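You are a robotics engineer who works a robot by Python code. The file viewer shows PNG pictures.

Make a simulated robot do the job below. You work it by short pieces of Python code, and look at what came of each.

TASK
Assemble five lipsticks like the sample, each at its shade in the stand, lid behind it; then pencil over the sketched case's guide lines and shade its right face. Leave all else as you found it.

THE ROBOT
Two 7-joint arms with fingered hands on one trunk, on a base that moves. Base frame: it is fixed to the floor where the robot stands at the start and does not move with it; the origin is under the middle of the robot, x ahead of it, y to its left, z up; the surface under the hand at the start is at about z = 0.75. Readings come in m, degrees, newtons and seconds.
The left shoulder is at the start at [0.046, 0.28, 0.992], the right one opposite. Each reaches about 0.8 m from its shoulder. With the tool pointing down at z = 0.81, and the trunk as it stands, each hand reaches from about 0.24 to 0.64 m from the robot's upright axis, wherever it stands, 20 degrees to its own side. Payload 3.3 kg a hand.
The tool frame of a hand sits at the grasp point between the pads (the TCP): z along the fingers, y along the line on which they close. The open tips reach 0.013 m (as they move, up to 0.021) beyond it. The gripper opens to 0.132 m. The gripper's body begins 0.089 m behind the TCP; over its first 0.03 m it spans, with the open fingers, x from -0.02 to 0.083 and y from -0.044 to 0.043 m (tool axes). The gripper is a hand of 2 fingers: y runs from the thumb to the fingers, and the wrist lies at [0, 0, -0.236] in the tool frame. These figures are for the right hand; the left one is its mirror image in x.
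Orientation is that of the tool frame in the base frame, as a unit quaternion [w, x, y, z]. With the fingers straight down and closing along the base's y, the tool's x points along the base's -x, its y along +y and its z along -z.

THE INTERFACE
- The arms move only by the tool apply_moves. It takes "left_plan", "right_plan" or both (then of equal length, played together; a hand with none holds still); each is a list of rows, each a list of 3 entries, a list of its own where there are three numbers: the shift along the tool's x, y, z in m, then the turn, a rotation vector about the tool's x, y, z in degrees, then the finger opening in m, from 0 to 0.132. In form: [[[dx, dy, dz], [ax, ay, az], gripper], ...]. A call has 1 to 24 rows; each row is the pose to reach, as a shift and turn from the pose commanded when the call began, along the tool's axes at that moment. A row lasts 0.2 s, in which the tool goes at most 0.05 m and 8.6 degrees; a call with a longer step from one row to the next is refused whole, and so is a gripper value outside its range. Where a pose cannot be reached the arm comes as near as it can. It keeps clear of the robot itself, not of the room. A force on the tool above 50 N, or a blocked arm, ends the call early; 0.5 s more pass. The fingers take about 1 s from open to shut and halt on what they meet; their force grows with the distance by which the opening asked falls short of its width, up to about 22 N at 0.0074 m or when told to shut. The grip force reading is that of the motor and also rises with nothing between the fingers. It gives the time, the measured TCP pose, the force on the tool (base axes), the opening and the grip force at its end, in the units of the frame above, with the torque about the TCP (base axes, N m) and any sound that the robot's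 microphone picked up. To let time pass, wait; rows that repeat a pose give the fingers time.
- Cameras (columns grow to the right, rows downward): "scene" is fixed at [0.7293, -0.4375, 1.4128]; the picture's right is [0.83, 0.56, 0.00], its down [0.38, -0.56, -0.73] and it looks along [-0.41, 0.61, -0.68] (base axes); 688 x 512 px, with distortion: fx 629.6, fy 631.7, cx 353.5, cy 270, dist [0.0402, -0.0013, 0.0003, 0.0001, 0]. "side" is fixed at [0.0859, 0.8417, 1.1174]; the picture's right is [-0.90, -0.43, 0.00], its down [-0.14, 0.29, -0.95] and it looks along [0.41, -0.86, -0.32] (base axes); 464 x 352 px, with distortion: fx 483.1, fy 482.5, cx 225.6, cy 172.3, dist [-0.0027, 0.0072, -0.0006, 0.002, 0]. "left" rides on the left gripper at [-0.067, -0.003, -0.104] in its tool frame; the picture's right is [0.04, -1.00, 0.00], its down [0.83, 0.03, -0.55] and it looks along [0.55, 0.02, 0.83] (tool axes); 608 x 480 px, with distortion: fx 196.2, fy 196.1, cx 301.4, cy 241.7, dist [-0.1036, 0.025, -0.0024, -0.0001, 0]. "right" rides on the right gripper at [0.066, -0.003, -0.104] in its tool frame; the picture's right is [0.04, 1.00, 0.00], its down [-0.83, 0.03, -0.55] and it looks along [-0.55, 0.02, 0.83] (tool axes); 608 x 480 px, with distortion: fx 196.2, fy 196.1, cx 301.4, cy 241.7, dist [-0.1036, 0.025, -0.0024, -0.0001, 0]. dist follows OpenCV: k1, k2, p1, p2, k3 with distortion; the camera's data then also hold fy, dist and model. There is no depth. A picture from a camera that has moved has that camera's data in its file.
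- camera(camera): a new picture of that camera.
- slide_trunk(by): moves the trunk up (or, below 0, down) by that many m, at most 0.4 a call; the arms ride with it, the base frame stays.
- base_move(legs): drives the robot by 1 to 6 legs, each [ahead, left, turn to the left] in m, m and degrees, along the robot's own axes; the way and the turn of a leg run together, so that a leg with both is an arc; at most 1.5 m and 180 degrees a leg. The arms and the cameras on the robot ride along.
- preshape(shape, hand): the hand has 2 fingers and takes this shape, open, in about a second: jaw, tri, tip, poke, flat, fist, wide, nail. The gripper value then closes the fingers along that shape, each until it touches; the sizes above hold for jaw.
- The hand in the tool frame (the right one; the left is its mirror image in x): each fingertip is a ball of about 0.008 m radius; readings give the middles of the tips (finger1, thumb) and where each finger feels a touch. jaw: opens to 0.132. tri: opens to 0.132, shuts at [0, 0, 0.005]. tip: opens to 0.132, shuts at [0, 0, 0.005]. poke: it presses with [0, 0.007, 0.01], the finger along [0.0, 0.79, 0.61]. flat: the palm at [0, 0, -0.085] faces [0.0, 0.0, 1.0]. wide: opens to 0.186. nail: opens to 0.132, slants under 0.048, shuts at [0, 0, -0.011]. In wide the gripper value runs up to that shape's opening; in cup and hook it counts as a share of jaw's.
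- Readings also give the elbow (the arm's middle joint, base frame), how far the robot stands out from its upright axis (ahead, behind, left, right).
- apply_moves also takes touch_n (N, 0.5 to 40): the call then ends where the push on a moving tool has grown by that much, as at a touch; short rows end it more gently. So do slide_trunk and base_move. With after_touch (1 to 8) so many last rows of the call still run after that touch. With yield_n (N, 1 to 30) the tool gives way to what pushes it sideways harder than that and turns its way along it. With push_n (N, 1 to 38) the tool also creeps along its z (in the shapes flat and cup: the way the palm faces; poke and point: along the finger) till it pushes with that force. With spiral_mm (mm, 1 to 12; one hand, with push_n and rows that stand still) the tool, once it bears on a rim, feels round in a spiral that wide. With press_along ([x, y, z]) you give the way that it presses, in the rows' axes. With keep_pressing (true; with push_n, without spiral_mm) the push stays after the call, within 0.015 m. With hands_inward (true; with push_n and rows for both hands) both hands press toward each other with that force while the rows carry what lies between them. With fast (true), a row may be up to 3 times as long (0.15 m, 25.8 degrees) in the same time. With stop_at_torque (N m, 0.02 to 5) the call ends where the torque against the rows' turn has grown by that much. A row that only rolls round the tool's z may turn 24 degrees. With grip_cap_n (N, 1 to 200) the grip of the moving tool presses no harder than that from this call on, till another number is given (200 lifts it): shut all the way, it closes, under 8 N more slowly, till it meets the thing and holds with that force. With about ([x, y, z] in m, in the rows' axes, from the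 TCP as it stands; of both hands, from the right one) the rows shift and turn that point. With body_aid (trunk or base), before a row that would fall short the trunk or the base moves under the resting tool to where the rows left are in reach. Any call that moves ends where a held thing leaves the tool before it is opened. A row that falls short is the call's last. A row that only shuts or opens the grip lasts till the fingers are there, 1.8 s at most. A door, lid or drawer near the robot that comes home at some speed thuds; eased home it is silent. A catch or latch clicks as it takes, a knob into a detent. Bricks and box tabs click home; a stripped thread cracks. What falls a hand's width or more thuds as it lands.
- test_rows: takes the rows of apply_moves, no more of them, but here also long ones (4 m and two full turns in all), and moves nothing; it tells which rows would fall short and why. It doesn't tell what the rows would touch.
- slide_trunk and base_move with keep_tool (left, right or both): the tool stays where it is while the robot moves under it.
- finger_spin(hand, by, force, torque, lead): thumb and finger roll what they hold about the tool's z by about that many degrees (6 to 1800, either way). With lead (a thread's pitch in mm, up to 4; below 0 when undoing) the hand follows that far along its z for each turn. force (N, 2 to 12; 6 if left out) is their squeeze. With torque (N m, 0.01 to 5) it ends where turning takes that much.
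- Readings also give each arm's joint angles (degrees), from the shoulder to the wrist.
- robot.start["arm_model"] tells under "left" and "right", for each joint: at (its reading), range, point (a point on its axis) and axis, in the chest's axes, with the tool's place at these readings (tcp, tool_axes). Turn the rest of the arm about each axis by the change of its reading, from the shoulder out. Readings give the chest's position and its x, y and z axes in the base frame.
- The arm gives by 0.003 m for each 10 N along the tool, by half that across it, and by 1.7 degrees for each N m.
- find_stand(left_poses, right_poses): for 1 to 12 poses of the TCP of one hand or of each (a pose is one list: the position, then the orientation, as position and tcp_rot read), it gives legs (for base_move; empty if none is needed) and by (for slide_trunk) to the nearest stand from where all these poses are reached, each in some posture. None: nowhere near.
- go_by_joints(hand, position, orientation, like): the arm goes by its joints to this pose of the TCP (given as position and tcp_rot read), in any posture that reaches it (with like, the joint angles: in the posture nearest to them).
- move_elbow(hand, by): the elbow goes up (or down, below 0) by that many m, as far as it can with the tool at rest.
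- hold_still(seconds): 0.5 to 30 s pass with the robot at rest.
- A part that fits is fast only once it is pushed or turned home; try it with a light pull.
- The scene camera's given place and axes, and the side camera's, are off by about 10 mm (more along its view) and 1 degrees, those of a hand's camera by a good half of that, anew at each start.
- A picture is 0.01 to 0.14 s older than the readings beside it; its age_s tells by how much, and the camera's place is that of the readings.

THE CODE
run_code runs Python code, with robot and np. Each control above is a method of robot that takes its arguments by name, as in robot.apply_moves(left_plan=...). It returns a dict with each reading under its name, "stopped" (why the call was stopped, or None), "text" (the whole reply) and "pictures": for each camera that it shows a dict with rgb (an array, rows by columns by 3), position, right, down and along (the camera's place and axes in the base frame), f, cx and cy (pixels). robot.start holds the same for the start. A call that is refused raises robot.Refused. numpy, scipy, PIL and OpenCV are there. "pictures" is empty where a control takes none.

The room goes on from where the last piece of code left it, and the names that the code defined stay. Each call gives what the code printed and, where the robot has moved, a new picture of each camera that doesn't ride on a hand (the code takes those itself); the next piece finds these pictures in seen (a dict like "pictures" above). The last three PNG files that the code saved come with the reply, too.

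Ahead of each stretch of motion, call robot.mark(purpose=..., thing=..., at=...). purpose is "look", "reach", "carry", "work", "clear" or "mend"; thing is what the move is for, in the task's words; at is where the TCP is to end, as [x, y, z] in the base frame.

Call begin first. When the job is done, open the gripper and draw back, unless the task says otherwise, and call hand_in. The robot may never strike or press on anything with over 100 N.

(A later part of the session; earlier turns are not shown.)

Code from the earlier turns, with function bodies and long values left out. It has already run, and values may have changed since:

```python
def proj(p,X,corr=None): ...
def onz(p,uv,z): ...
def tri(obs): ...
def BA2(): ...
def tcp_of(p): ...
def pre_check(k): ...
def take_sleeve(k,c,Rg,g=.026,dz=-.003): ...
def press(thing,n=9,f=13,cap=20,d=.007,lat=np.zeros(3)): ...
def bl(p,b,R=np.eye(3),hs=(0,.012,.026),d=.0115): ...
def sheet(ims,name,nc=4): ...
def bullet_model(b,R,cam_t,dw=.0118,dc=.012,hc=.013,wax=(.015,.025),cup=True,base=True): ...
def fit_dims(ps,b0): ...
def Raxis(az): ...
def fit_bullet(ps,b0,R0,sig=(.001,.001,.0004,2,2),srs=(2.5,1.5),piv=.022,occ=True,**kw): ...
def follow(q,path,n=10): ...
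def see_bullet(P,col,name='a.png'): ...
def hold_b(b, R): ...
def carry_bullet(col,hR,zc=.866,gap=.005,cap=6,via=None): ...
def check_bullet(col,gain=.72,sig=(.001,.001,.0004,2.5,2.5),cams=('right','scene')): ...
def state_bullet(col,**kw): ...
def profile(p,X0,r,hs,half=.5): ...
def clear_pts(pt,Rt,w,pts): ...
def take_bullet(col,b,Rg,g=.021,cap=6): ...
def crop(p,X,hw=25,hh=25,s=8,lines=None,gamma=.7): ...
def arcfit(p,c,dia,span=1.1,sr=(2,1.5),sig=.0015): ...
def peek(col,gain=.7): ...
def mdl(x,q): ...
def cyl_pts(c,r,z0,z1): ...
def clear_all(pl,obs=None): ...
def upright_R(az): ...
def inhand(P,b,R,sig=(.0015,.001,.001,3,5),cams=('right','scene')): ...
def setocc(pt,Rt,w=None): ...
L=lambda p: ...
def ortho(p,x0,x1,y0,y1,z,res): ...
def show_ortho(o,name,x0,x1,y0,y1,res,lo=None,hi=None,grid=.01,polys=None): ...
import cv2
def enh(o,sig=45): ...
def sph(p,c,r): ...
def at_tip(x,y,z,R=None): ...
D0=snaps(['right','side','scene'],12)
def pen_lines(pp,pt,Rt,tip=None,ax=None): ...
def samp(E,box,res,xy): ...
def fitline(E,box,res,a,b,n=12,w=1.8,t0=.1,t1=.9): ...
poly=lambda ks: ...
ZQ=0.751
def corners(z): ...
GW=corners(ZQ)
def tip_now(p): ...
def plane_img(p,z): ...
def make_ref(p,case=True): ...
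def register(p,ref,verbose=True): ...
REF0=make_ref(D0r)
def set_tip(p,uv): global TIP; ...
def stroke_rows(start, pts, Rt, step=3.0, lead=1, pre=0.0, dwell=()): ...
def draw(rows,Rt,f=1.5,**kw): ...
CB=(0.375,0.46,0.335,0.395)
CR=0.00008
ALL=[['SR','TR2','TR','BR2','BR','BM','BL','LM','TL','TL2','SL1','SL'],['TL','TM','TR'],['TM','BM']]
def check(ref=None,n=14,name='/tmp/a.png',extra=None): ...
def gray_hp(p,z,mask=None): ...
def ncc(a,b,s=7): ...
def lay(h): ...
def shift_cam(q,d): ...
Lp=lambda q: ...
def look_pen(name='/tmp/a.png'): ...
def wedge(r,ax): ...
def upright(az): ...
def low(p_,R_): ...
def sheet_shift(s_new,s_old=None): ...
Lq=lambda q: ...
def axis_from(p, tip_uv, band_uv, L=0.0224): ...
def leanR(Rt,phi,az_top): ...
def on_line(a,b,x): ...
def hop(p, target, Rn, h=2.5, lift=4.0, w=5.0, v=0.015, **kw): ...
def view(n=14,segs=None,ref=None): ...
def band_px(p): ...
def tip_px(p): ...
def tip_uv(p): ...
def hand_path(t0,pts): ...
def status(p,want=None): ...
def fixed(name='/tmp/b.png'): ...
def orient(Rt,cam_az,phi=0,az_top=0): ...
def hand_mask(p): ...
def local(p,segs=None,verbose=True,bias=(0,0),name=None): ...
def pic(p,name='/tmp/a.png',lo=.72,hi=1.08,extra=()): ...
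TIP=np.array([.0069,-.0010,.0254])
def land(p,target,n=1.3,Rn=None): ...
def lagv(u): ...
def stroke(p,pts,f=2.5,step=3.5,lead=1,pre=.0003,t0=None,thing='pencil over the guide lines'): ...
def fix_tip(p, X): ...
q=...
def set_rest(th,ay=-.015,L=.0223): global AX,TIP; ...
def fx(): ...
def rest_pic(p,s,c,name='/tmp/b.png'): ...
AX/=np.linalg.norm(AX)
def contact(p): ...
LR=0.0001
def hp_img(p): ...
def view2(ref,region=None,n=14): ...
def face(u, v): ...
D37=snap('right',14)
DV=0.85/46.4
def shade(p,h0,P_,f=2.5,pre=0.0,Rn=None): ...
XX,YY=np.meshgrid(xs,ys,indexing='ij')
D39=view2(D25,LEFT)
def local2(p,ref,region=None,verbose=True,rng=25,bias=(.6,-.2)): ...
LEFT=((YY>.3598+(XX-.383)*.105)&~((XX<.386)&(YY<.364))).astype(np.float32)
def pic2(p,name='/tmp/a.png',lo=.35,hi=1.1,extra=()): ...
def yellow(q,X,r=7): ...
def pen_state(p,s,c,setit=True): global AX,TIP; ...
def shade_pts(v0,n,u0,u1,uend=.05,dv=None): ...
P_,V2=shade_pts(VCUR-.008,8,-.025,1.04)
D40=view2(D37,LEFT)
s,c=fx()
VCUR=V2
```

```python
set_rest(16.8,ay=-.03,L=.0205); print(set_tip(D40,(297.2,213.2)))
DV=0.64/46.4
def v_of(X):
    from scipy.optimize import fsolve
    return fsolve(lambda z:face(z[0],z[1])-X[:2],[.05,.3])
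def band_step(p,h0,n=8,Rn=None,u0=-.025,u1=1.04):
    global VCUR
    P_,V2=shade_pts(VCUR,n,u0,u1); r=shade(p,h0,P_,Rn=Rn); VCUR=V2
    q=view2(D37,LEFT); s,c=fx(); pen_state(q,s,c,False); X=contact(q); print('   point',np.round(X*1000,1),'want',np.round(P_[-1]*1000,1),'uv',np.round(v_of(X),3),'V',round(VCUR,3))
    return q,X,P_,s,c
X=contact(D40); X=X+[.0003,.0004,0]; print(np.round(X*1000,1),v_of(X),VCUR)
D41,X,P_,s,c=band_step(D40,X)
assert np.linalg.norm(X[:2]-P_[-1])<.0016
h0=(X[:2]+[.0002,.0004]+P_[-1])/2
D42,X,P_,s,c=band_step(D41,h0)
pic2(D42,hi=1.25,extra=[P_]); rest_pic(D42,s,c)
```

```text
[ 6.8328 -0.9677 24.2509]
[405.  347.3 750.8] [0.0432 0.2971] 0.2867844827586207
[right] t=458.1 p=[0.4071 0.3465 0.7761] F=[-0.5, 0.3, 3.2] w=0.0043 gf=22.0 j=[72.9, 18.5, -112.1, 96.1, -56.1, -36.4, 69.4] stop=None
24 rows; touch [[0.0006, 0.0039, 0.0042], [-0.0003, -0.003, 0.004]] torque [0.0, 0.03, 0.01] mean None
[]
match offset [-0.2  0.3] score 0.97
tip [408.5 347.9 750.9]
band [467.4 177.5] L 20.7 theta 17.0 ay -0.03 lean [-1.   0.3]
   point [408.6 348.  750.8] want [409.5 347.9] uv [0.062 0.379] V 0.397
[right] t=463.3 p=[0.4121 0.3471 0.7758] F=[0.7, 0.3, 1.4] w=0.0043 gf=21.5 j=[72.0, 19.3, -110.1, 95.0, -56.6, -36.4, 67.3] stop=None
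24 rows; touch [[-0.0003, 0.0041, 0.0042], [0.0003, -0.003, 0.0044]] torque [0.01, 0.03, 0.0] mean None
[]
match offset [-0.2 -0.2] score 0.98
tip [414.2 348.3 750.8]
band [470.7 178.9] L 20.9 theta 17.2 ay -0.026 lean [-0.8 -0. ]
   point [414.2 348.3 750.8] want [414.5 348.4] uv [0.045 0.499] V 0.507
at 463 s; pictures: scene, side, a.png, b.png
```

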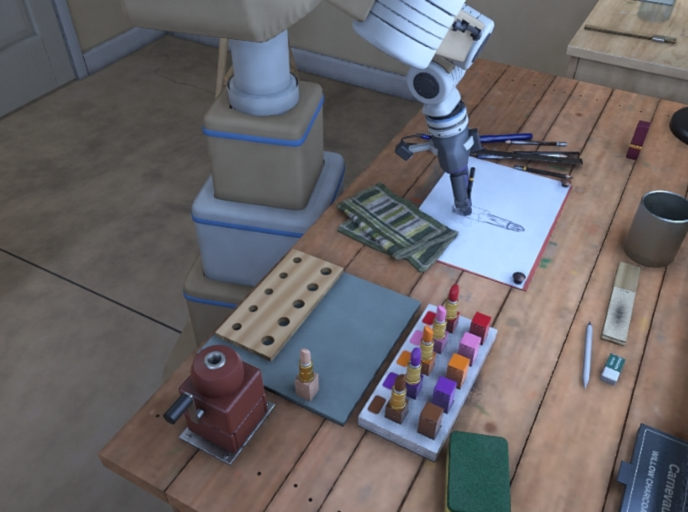

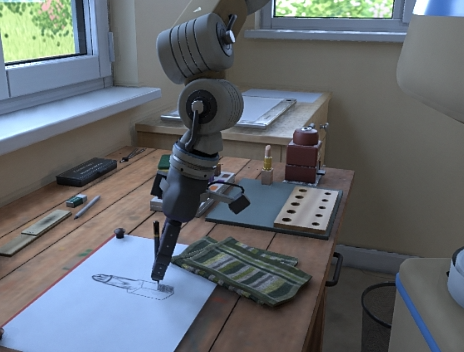

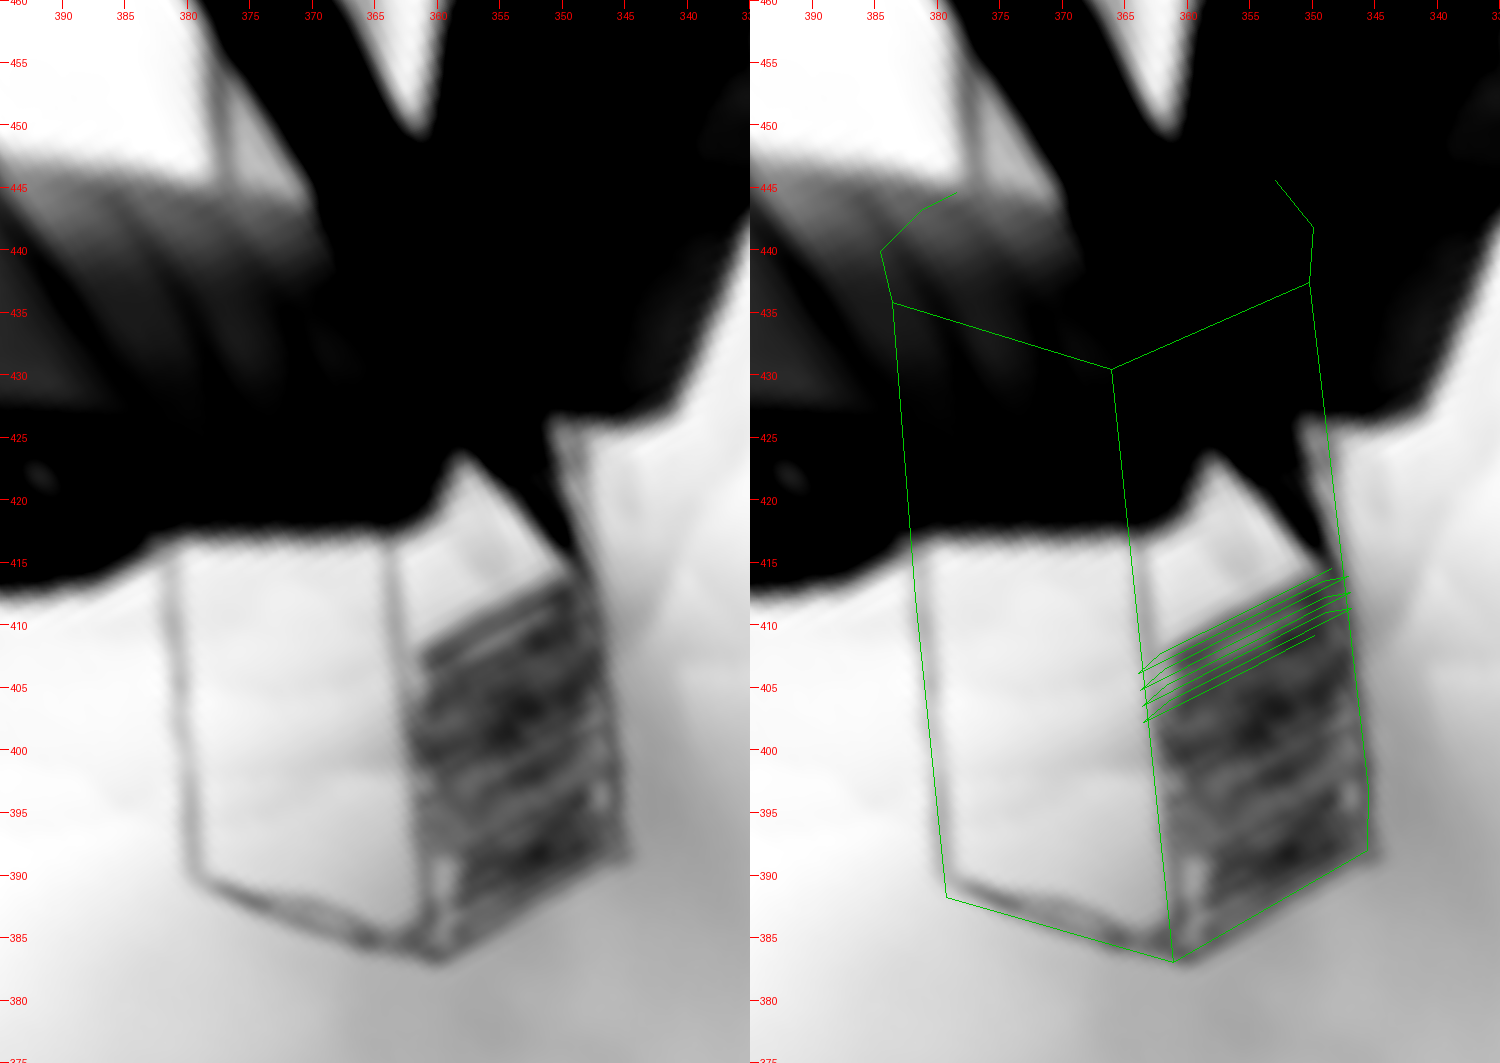

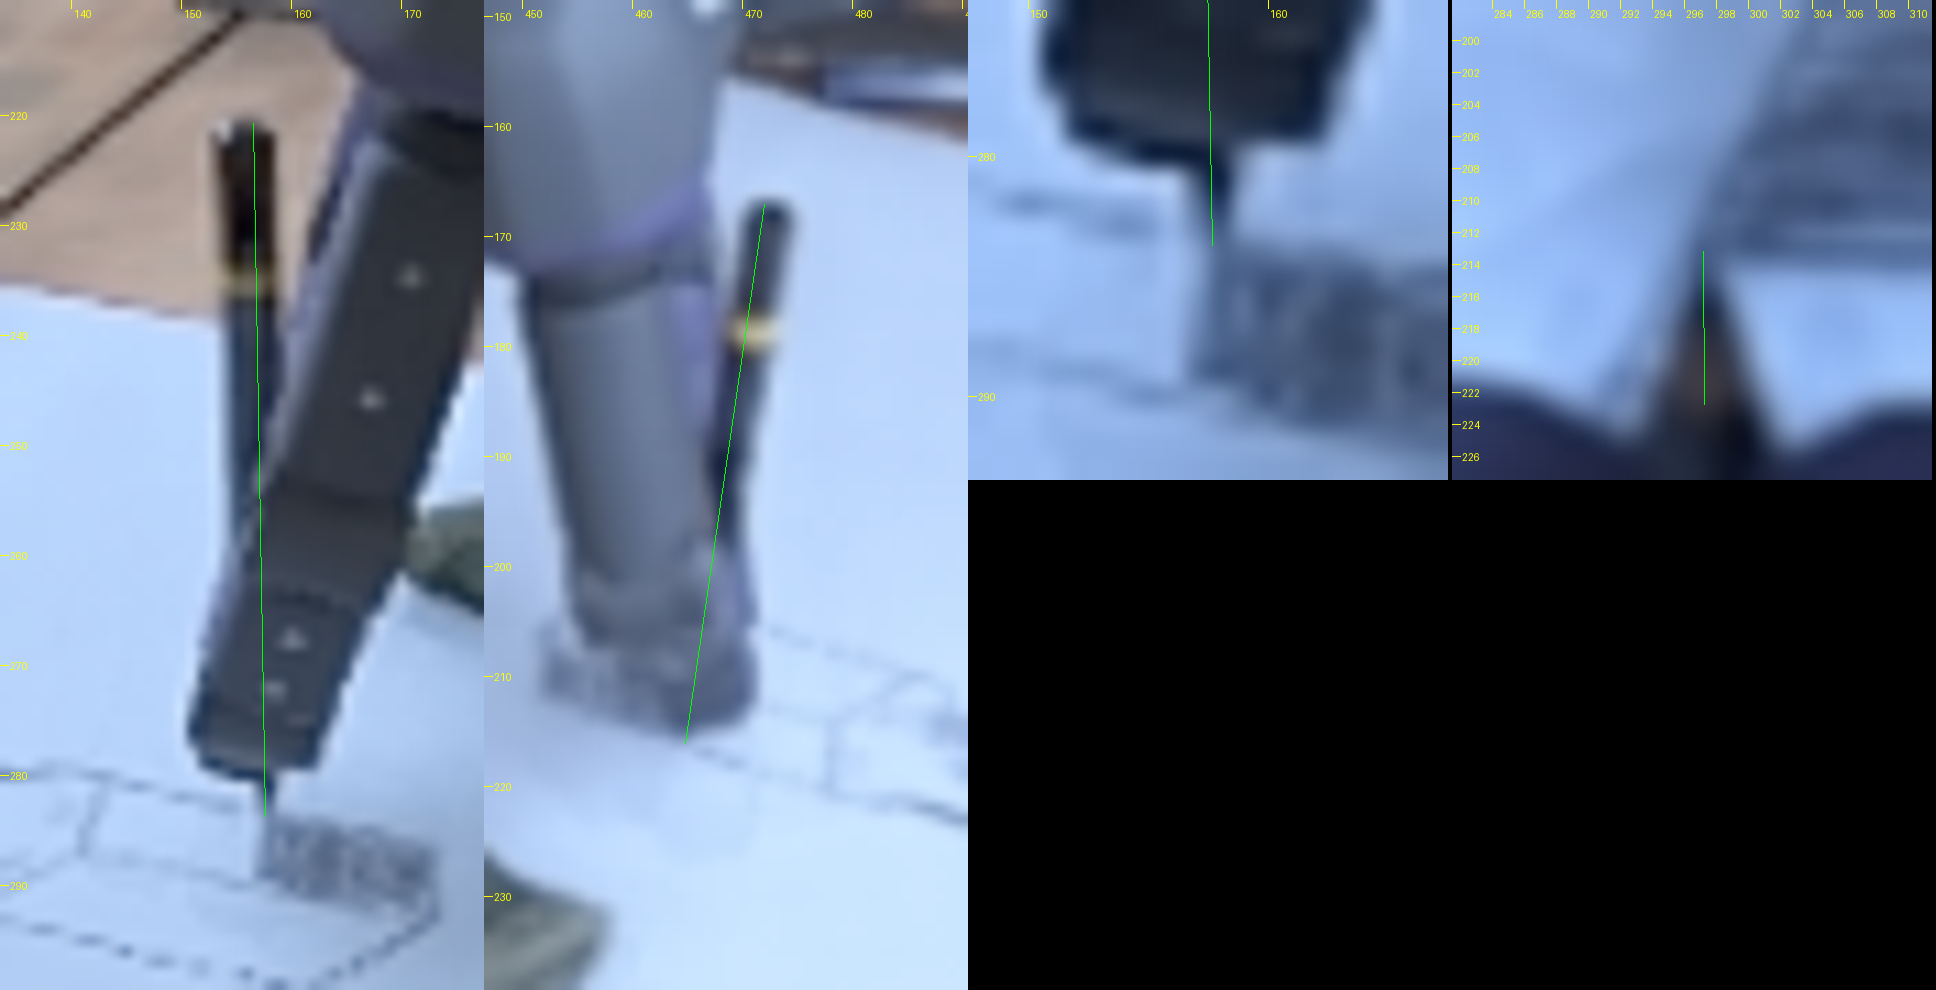

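```python
VCUR=0.462; DV=(0.985-VCUR)/40; print(DV*46.4)
h0=X[:2]+[0,.0002]
for k in range(3):
    q,X,P_,s,c=band_step(D42 if k==0 else q,h0,u0=-.025,u1=1.055)
    if np.linalg.norm(X[:2]-P_[-1])>.0016: print('off'); break
    h0=(X[:2]+[0,.0002]+P_[-1])/2
D43=q
pic2(D43,hi=1.25,extra=[P_]); rest_pic(D43,s,c)
```

```text
0.6066799999999999
[right] t=468.5 p=[0.4152 0.3465 0.7751] F=[0.0, 0.4, 2.8] w=0.0043 gf=21.5 j=[70.8, 19.9, -108.0, 94.3, -57.3, -36.8, 65.5] stop=None
24 rows; touch [[-0.0003, 0.0037, 0.0043], [0.0003, -0.003, 0.0042]] torque [-0.01, 0.02, 0.01] mean None
[]
match offset [-0.1  0.2] score 0.98
tip [417.  348.2 750.8]
band [472.7 179.3] L 20.8 theta 17.7 ay -0.033 lean [-0.5  0.7]
   point [417.  348.2 750.8] want [417.2 348.7] uv [0.02  0.555] V 0.567
[right] t=473.8 p=[0.42   0.3479 0.7755] F=[0.5, -0.1, 1.0] w=0.0043 gf=22.0 j=[69.8, 20.5, -106.1, 93.3, -57.8, -36.9, 63.4] stop=None
24 rows; touch [[0.0004, 0.0032, 0.0034], [-0.0002, -0.003, 0.0038]] torque [0.0, -0.03, -0.01] mean None
[]
match offset [-0.3 -0.4] score 0.97
tip [422.  348.6 750.5]
band [475.6 180.4] L 21.0 theta 18.0 ay -0.044 lean [-0.7  1.2]
   point [421.8 348.5 750.8] want [422.  349.3] uv [0.005 0.658] V 0.671
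[right] t=479.1 p=[0.4253 0.3489 0.7751] F=[-0.7, 0.1, 0.6] w=0.0043 gf=21.8 j=[68.8, 20.8, -104.2, 91.9, -58.2, -36.9, 61.4] stop=None
24 rows; touch [[-0.0002, 0.0044, 0.0044], [0.0, -0.0035, 0.0042]] torque [0.0, -0.01, 0.03] mean None
[]
match offset [-0.2  0.1] score 0.97
tip [426.8 349.9 750.4]
band [479.5 180.6] L 20.7 theta 18.9 ay -0.05 lean [0.1 2.1]
   point [426.5 349.7 750.8] want [426.8 349.8] uv [0.047 0.77 ] V 0.776
at 479 s; pictures: scene, side, a.png, b.png
```

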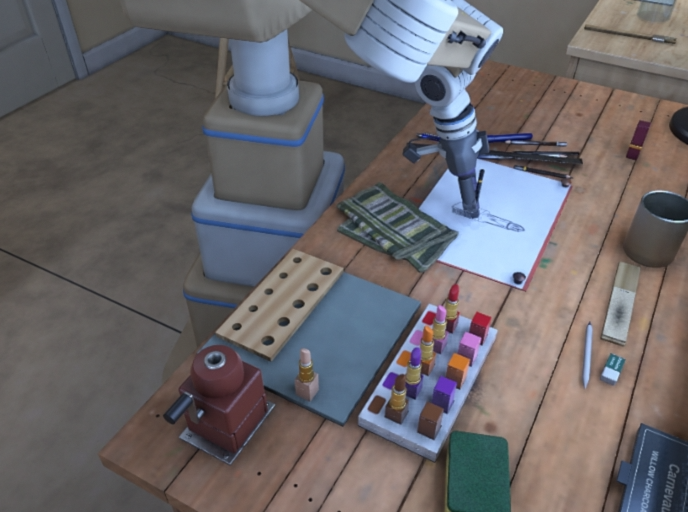

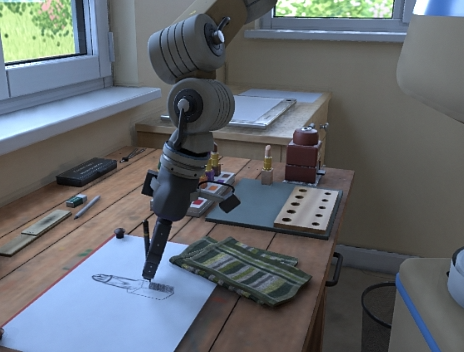

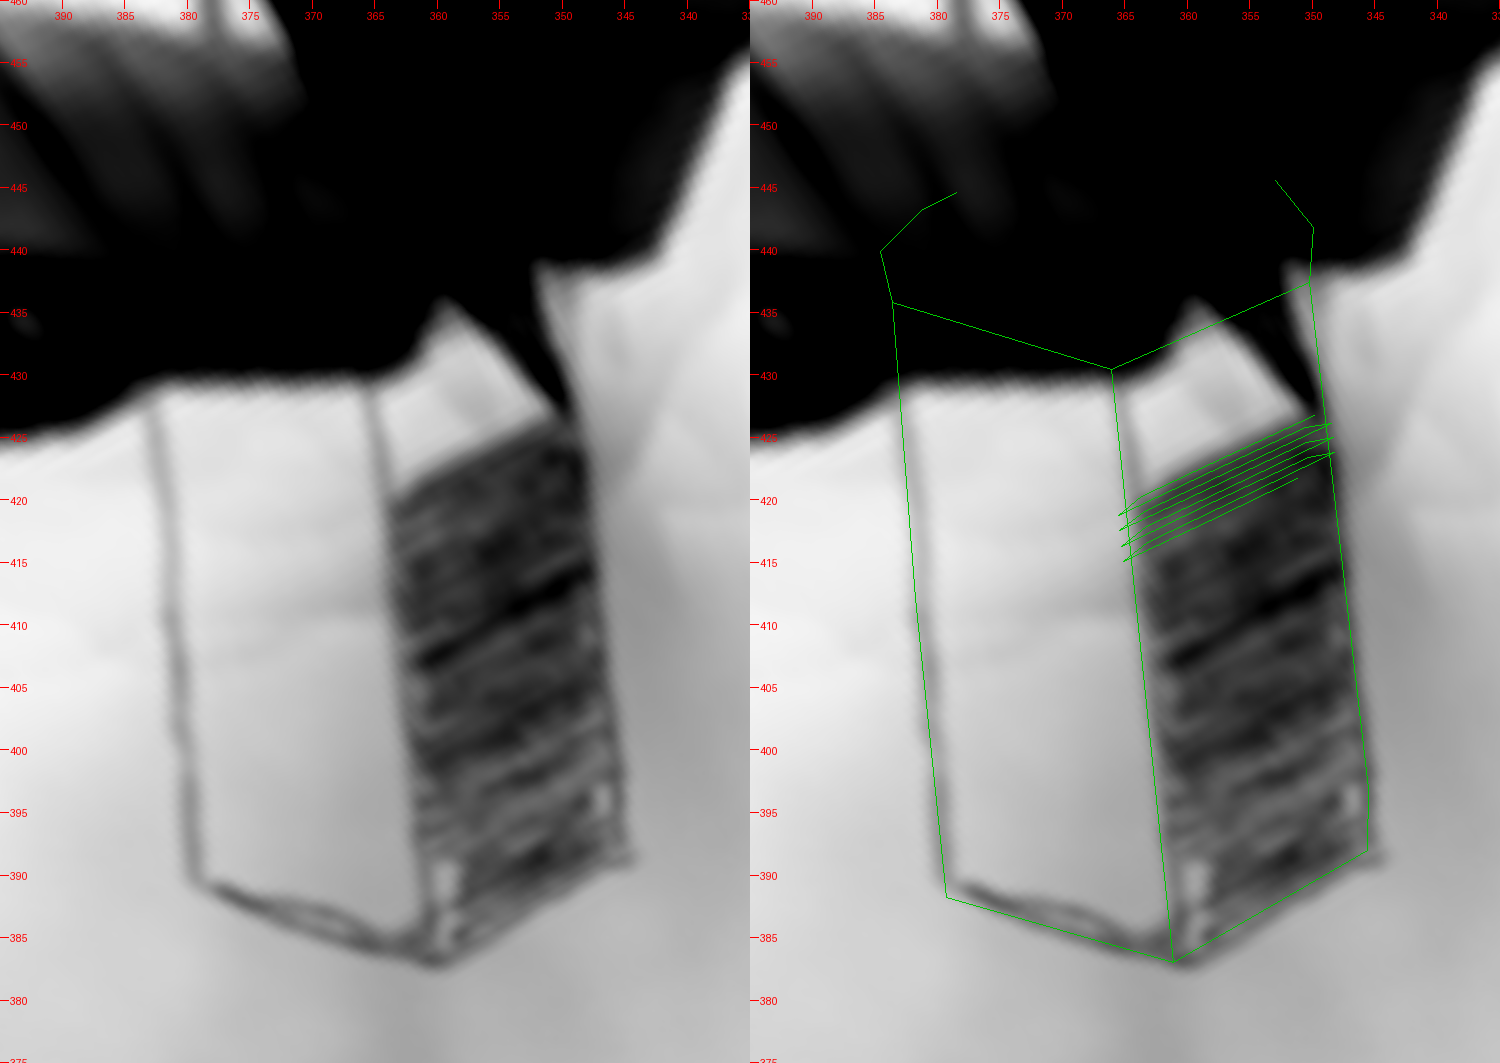

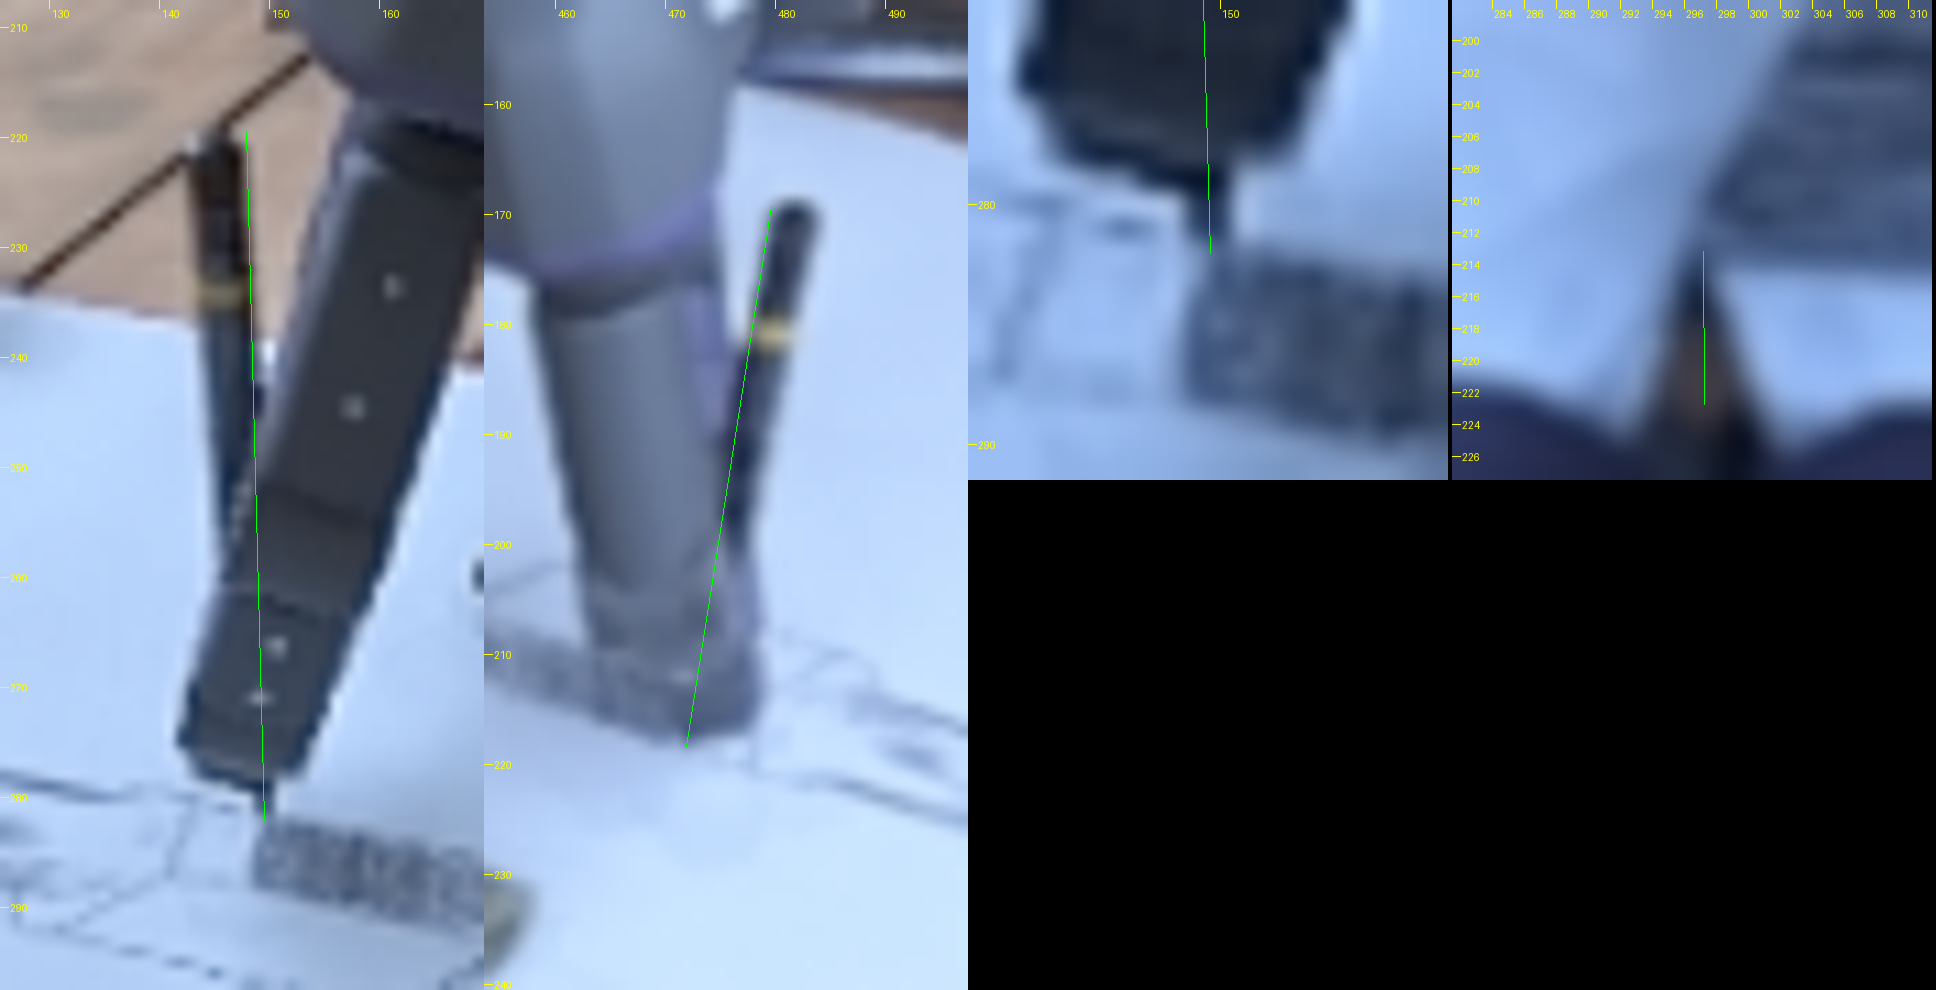

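```python
print(VCUR, DV, X, P_[-1], GW)
pic2(D43,hi=1.25,extra=[P_])
```

```text
0.7757999999999989 0.013074999999999998 [0.4265 0.3497 0.7508] [0.4268 0.3498] {'SL': array([0.4446, 0.3785, 0.751 ]), 'SL1': array([0.4431, 0.3813, 0.751 ]), 'TL2': array([0.4399, 0.3845, 0.751 ]), 'TL': array([0.4358, 0.3836, 0.751 ]), 'LM': array([0.4121, 0.3818, 0.751 ]), 'BL': array([0.3882, 0.3793, 0.751 ]), 'BM': array([0.383 , 0.3611, 0.751 ]), 'BR': array([0.392 , 0.3456, 0.751 ]), 'BR2': array([0.397 , 0.3455, 0.751 ]), 'TR': array([0.4374, 0.3502, 0.751 ]), 'TR2': array([0.4418, 0.35  , 0.751 ]), 'SR': array([0.4456, 0.3529, 0.751 ]), 'TM': array([0.4304, 0.3661, 0.751 ])}
at 479 s; pictures: a.png
```

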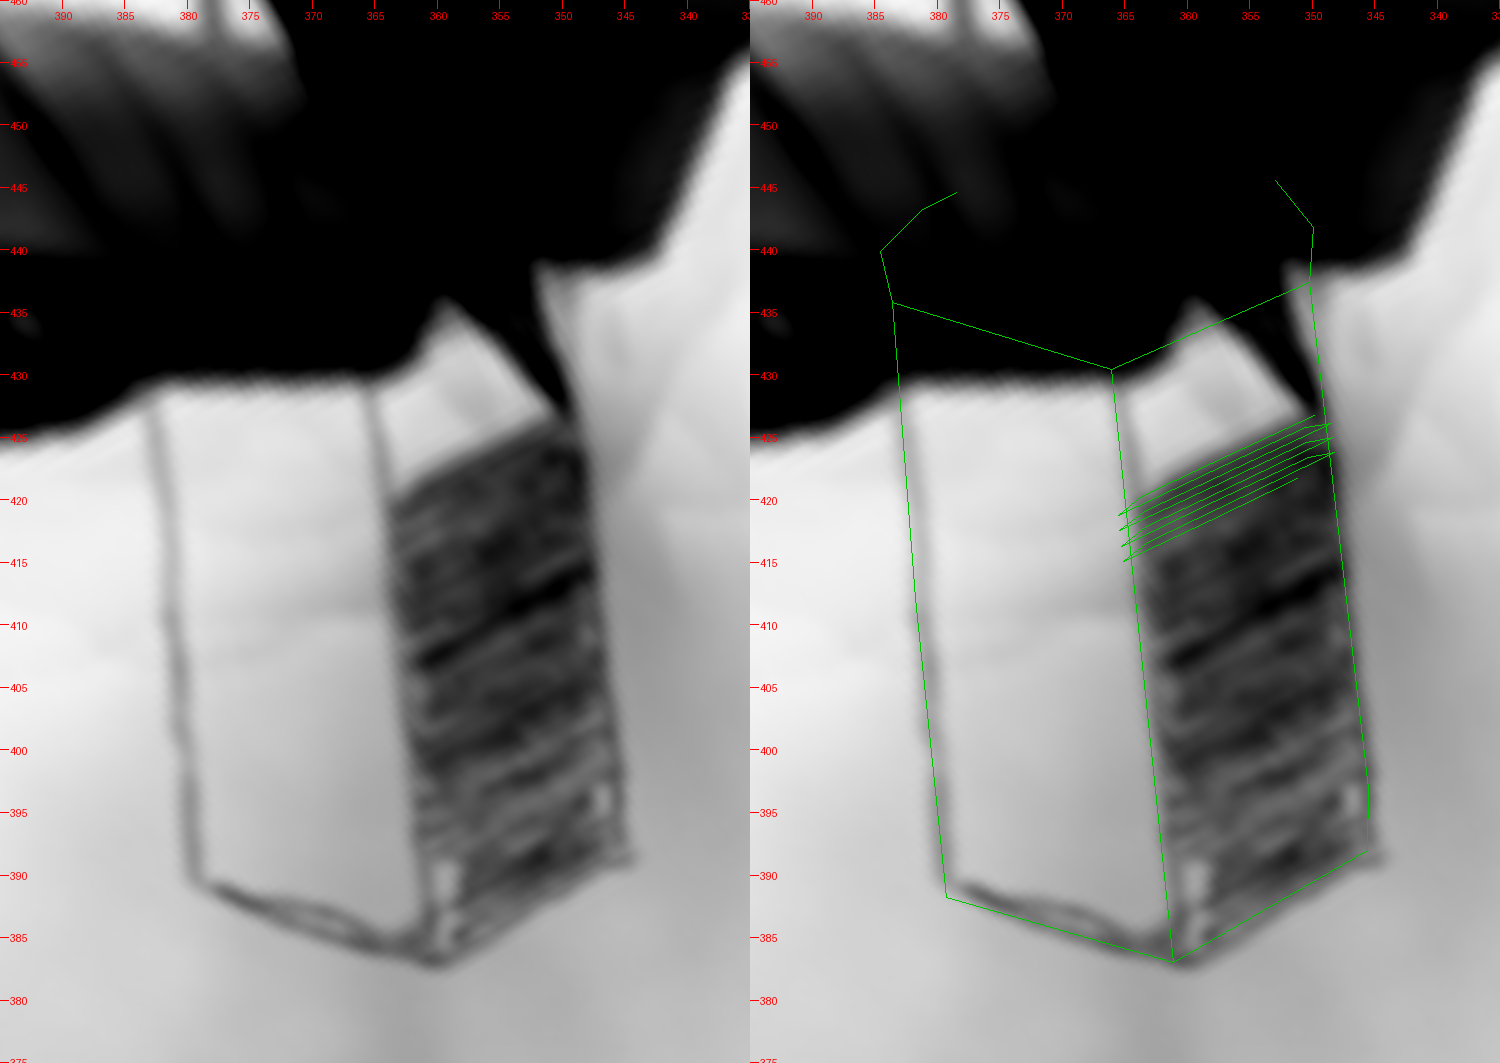

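```python
h0=(X[:2]+[0,.0002]+P_[-1])/2
D44,X,P_,s,c=band_step(D43,h0,u0=-.025,u1=1.055)
pic2(D44,hi=1.25,extra=[P_])
```

```text
[right] t=484.3 p=[0.4303 0.3484 0.7746] F=[0.8, 0.8, 2.0] w=0.0043 gf=22.2 j=[67.9, 21.2, -102.3, 90.7, -58.4, -36.9, 59.3] stop=None
24 rows; touch [[-0.0003, 0.0036, 0.0044], [-0.0001, -0.0034, 0.0037]] torque [0.0, 0.0, 0.0] mean None
[]
match offset [-0.4 -0.4] score 0.96
tip [432.2 350.7 750.1]
band [482.6 181.5] L 20.5 theta 18.8 ay -0.044 lean [-0.   1.6]
   point [431.6 350.4 750.8] want [431.6 350.3] uv [0.053 0.881] V 0.88
at 484 s; pictures: scene, side, a.png
```

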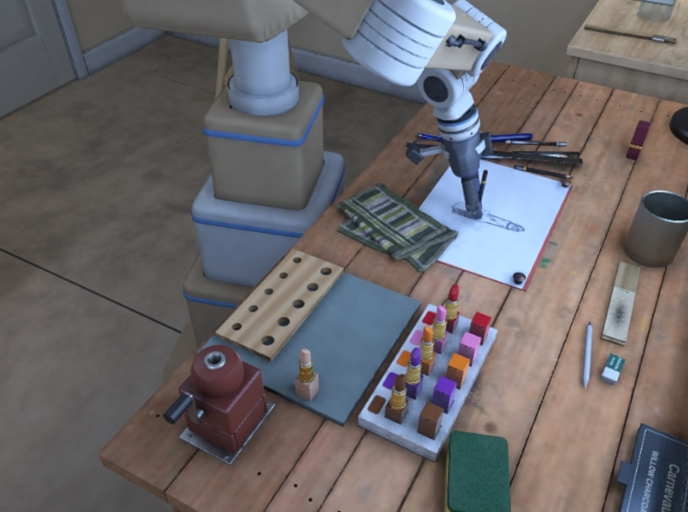

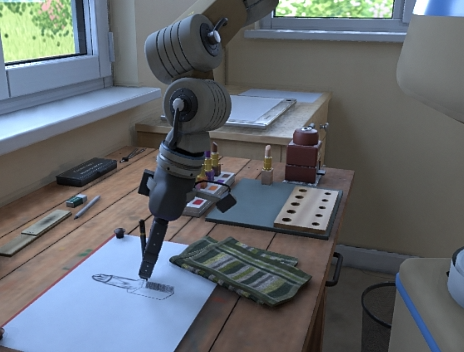

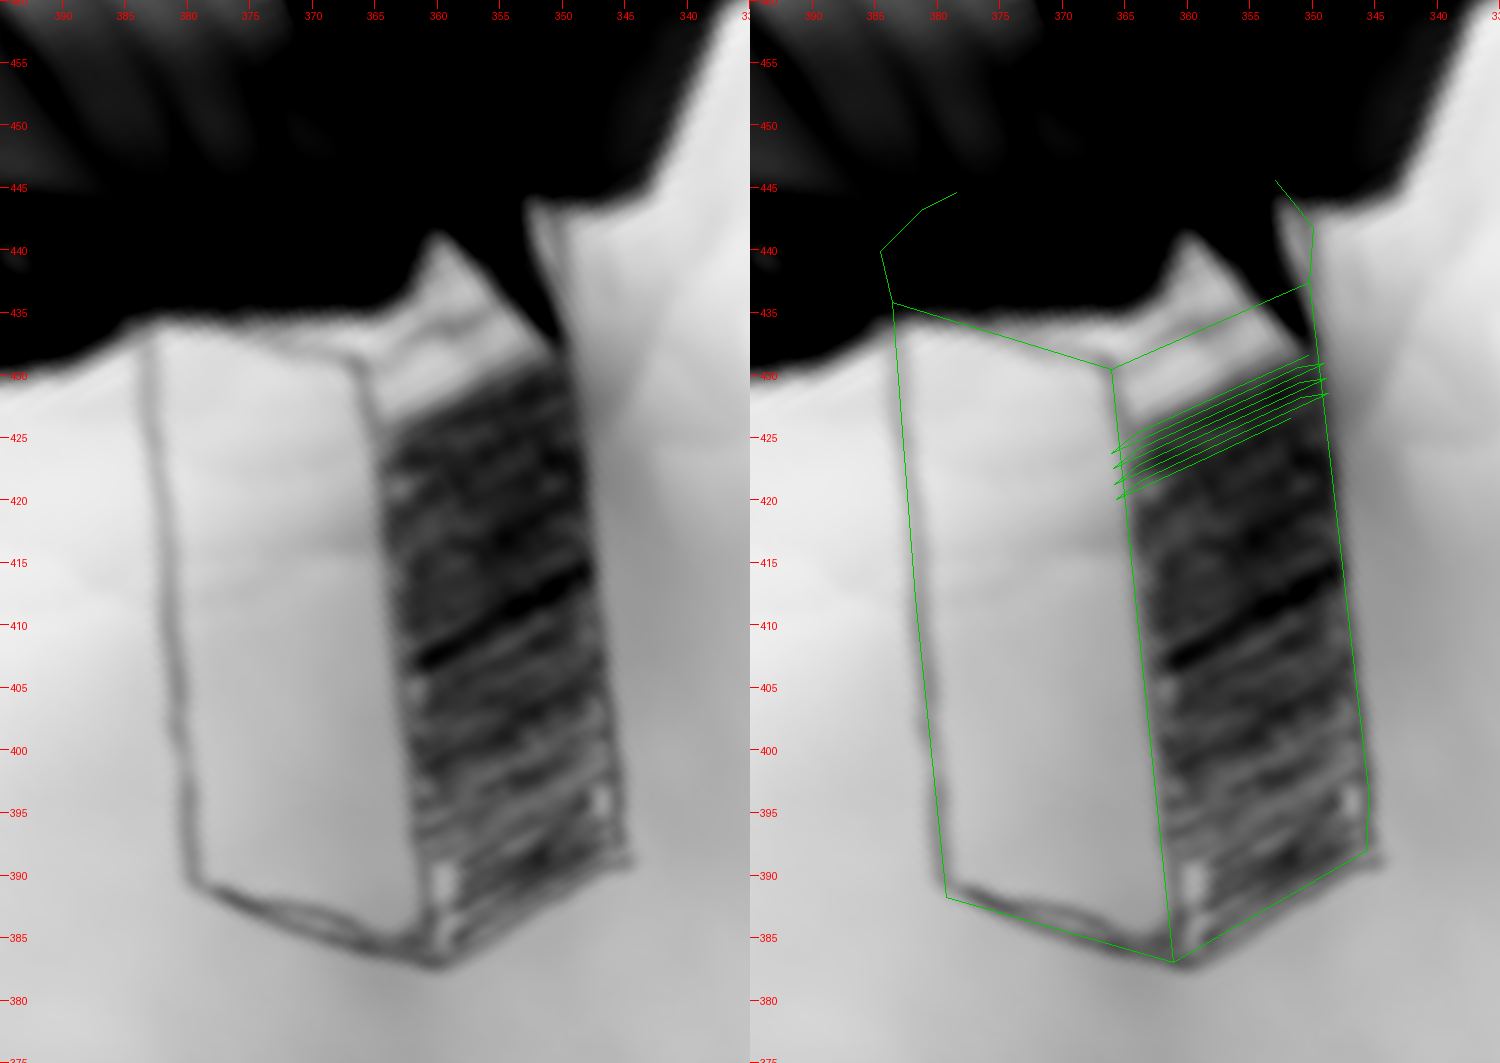

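```python
h0=(X[:2]+[0,.0002]+P_[-1])/2
DV=(0.995-VCUR)/8
D45,X,P_,s,c=band_step(D44,h0,u0=-.025,u1=1.055)
pic2(D45,hi=1.25,extra=[P_])
```

```text
[right] t=489.5 p=[0.4358 0.3495 0.7736] F=[0.0, -0.4, 1.7] w=0.0043 gf=21.5 j=[66.9, 21.5, -100.5, 89.4, -58.6, -37.0, 57.2] stop=None
24 rows; touch [[0.0005, 0.004, 0.0034], [-0.0007, -0.0032, 0.004]] torque [0.05, -0.01, 0.0] mean None
[]
match offset [-0.5 -0.3] score 0.96
tip [437.1 351.4 749.8]
band [486.9 182.5] L 20.2 theta 20.7 ay -0.045 lean [1.7 2.5]
   point [436.4 350.9 750.8] want [436.8 350.9] uv [0.054 0.986] V 0.995
at 490 s; pictures: scene, side, a.png
```

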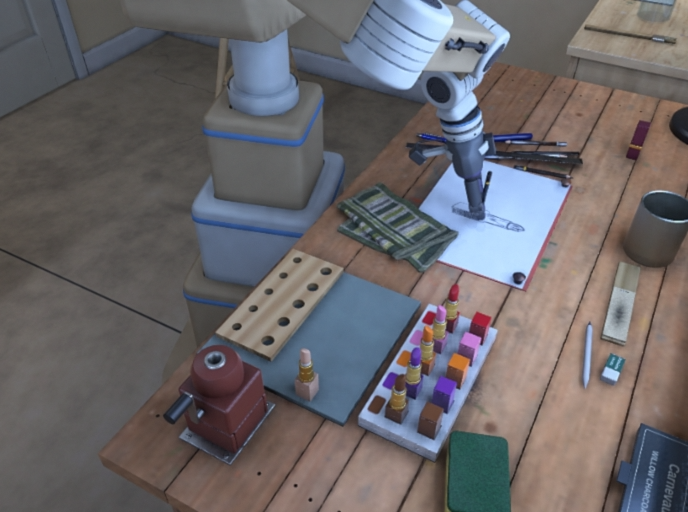

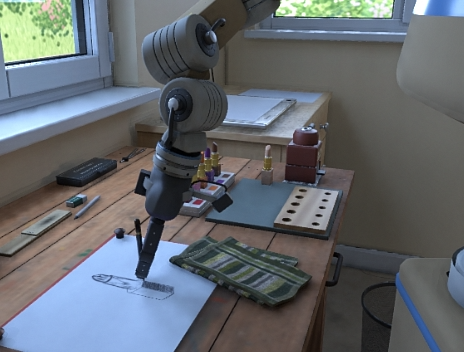

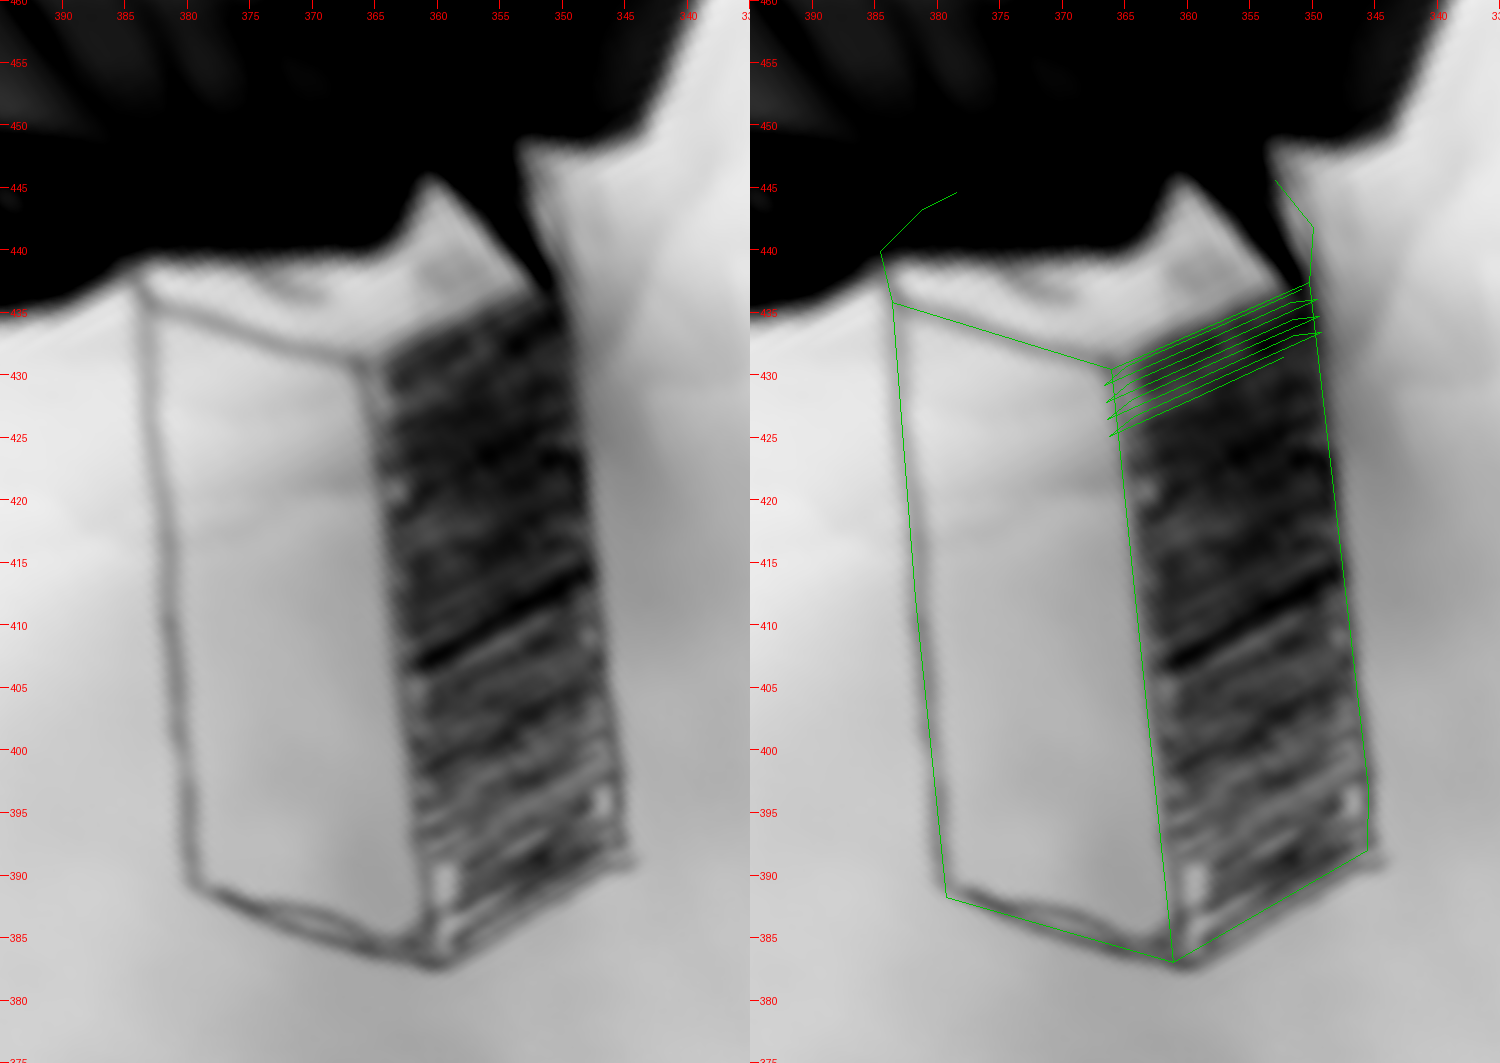

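```python
B_=(0.372,0.52,0.335,0.40); r_=1.6e-4
def nrm(p):
    o=ortho(p,*B_,ZQ,r_).mean(-1); bg=cv2.GaussianBlur(cv2.dilate(o.astype(np.float32),np.ones((41,41),np.uint8)),(0,0),12); return o/np.maximum(bg,1)
sheet([show_ortho(nrm(p),None,*B_,r_,.4,1.05) for p in (D0,D45,s,c)],'/tmp/a.png')
```

```text
Traceback (most recent call last):
  File "code243", line 3, in nrm
    o=ortho(p,*B_,ZQ,r_).mean(-1); bg=cv2.GaussianBlur(cv2.dilate(o.astype(np.float32),np.ones((41,41),np.uint8)),(0,0),12); return o/np.maximum(bg,1)
      ~~~~~^^^^^^^^^^^^^
  File "code154", line 7, in ortho
    uv=proj(p,X.reshape(-1,3)).reshape(len(xs),len(ys),2).astype(np.float32)
       ~~~~^^^^^^^^^^^^^^^^^^^
  File "code5", line 14, in proj
    R,t=campose(p,corr)
        ~~~~~~~^^^^^^^^
  File "code23", line 33, in campose
    c=CORR[p['name']]+p.get('dc',0) if corr is None else corr
           ~^^^^^^^^
KeyError: 'name'
at 490 s; pictures: none, as the robot has not moved
```

```python
for k in ('D0','D1','D2','D3','D45','s','c'):
    v=globals()[k]; print(k,type(v), list(v.keys())[:14] if isinstance(v,dict) else None)
print(type(REF0), REF0.keys())
```

```text
D0 <class 'dict'> ['right', 'side', 'scene']
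D1 <class 'dict'> ['right', 'side']
D2 <class 'dict'> ['right', 'side']
D3 <class 'dict'> ['position', 'right', 'down', 'along', 'f', 'cx', 'cy', 'fy', 'dist', 'model', 'age_s', 'rgb', 'f32', 'name']
D45 <class 'dict'> ['position', 'right', 'down', 'along', 'f', 'cx', 'cy', 'fy', 'dist', 'model', 'age_s', 'rgb', 'f32', 'name']
s <class 'dict'> ['position', 'right', 'down', 'along', 'f', 'cx', 'cy', 'fy', 'dist', 'model', 'age_s', 'rgb', 'f32', 'name']
c <class 'dict'> ['position', 'right', 'down', 'along', 'f', 'cx', 'cy', 'fy', 'dist', 'model', 'age_s', 'rgb', 'f32', 'name']
<class 'dict'> dict_keys(['X', 'v', 'w'])
at 490 s; pictures: none, as the robot has not moved
```

```python
sheet([show_ortho(nrm(p),None,*B_,r_,.4,1.05) for p in (D0['right'],D45,D0['side'],s)],'/tmp/a.png')
```

```text
at 490 s; pictures: a.png
```

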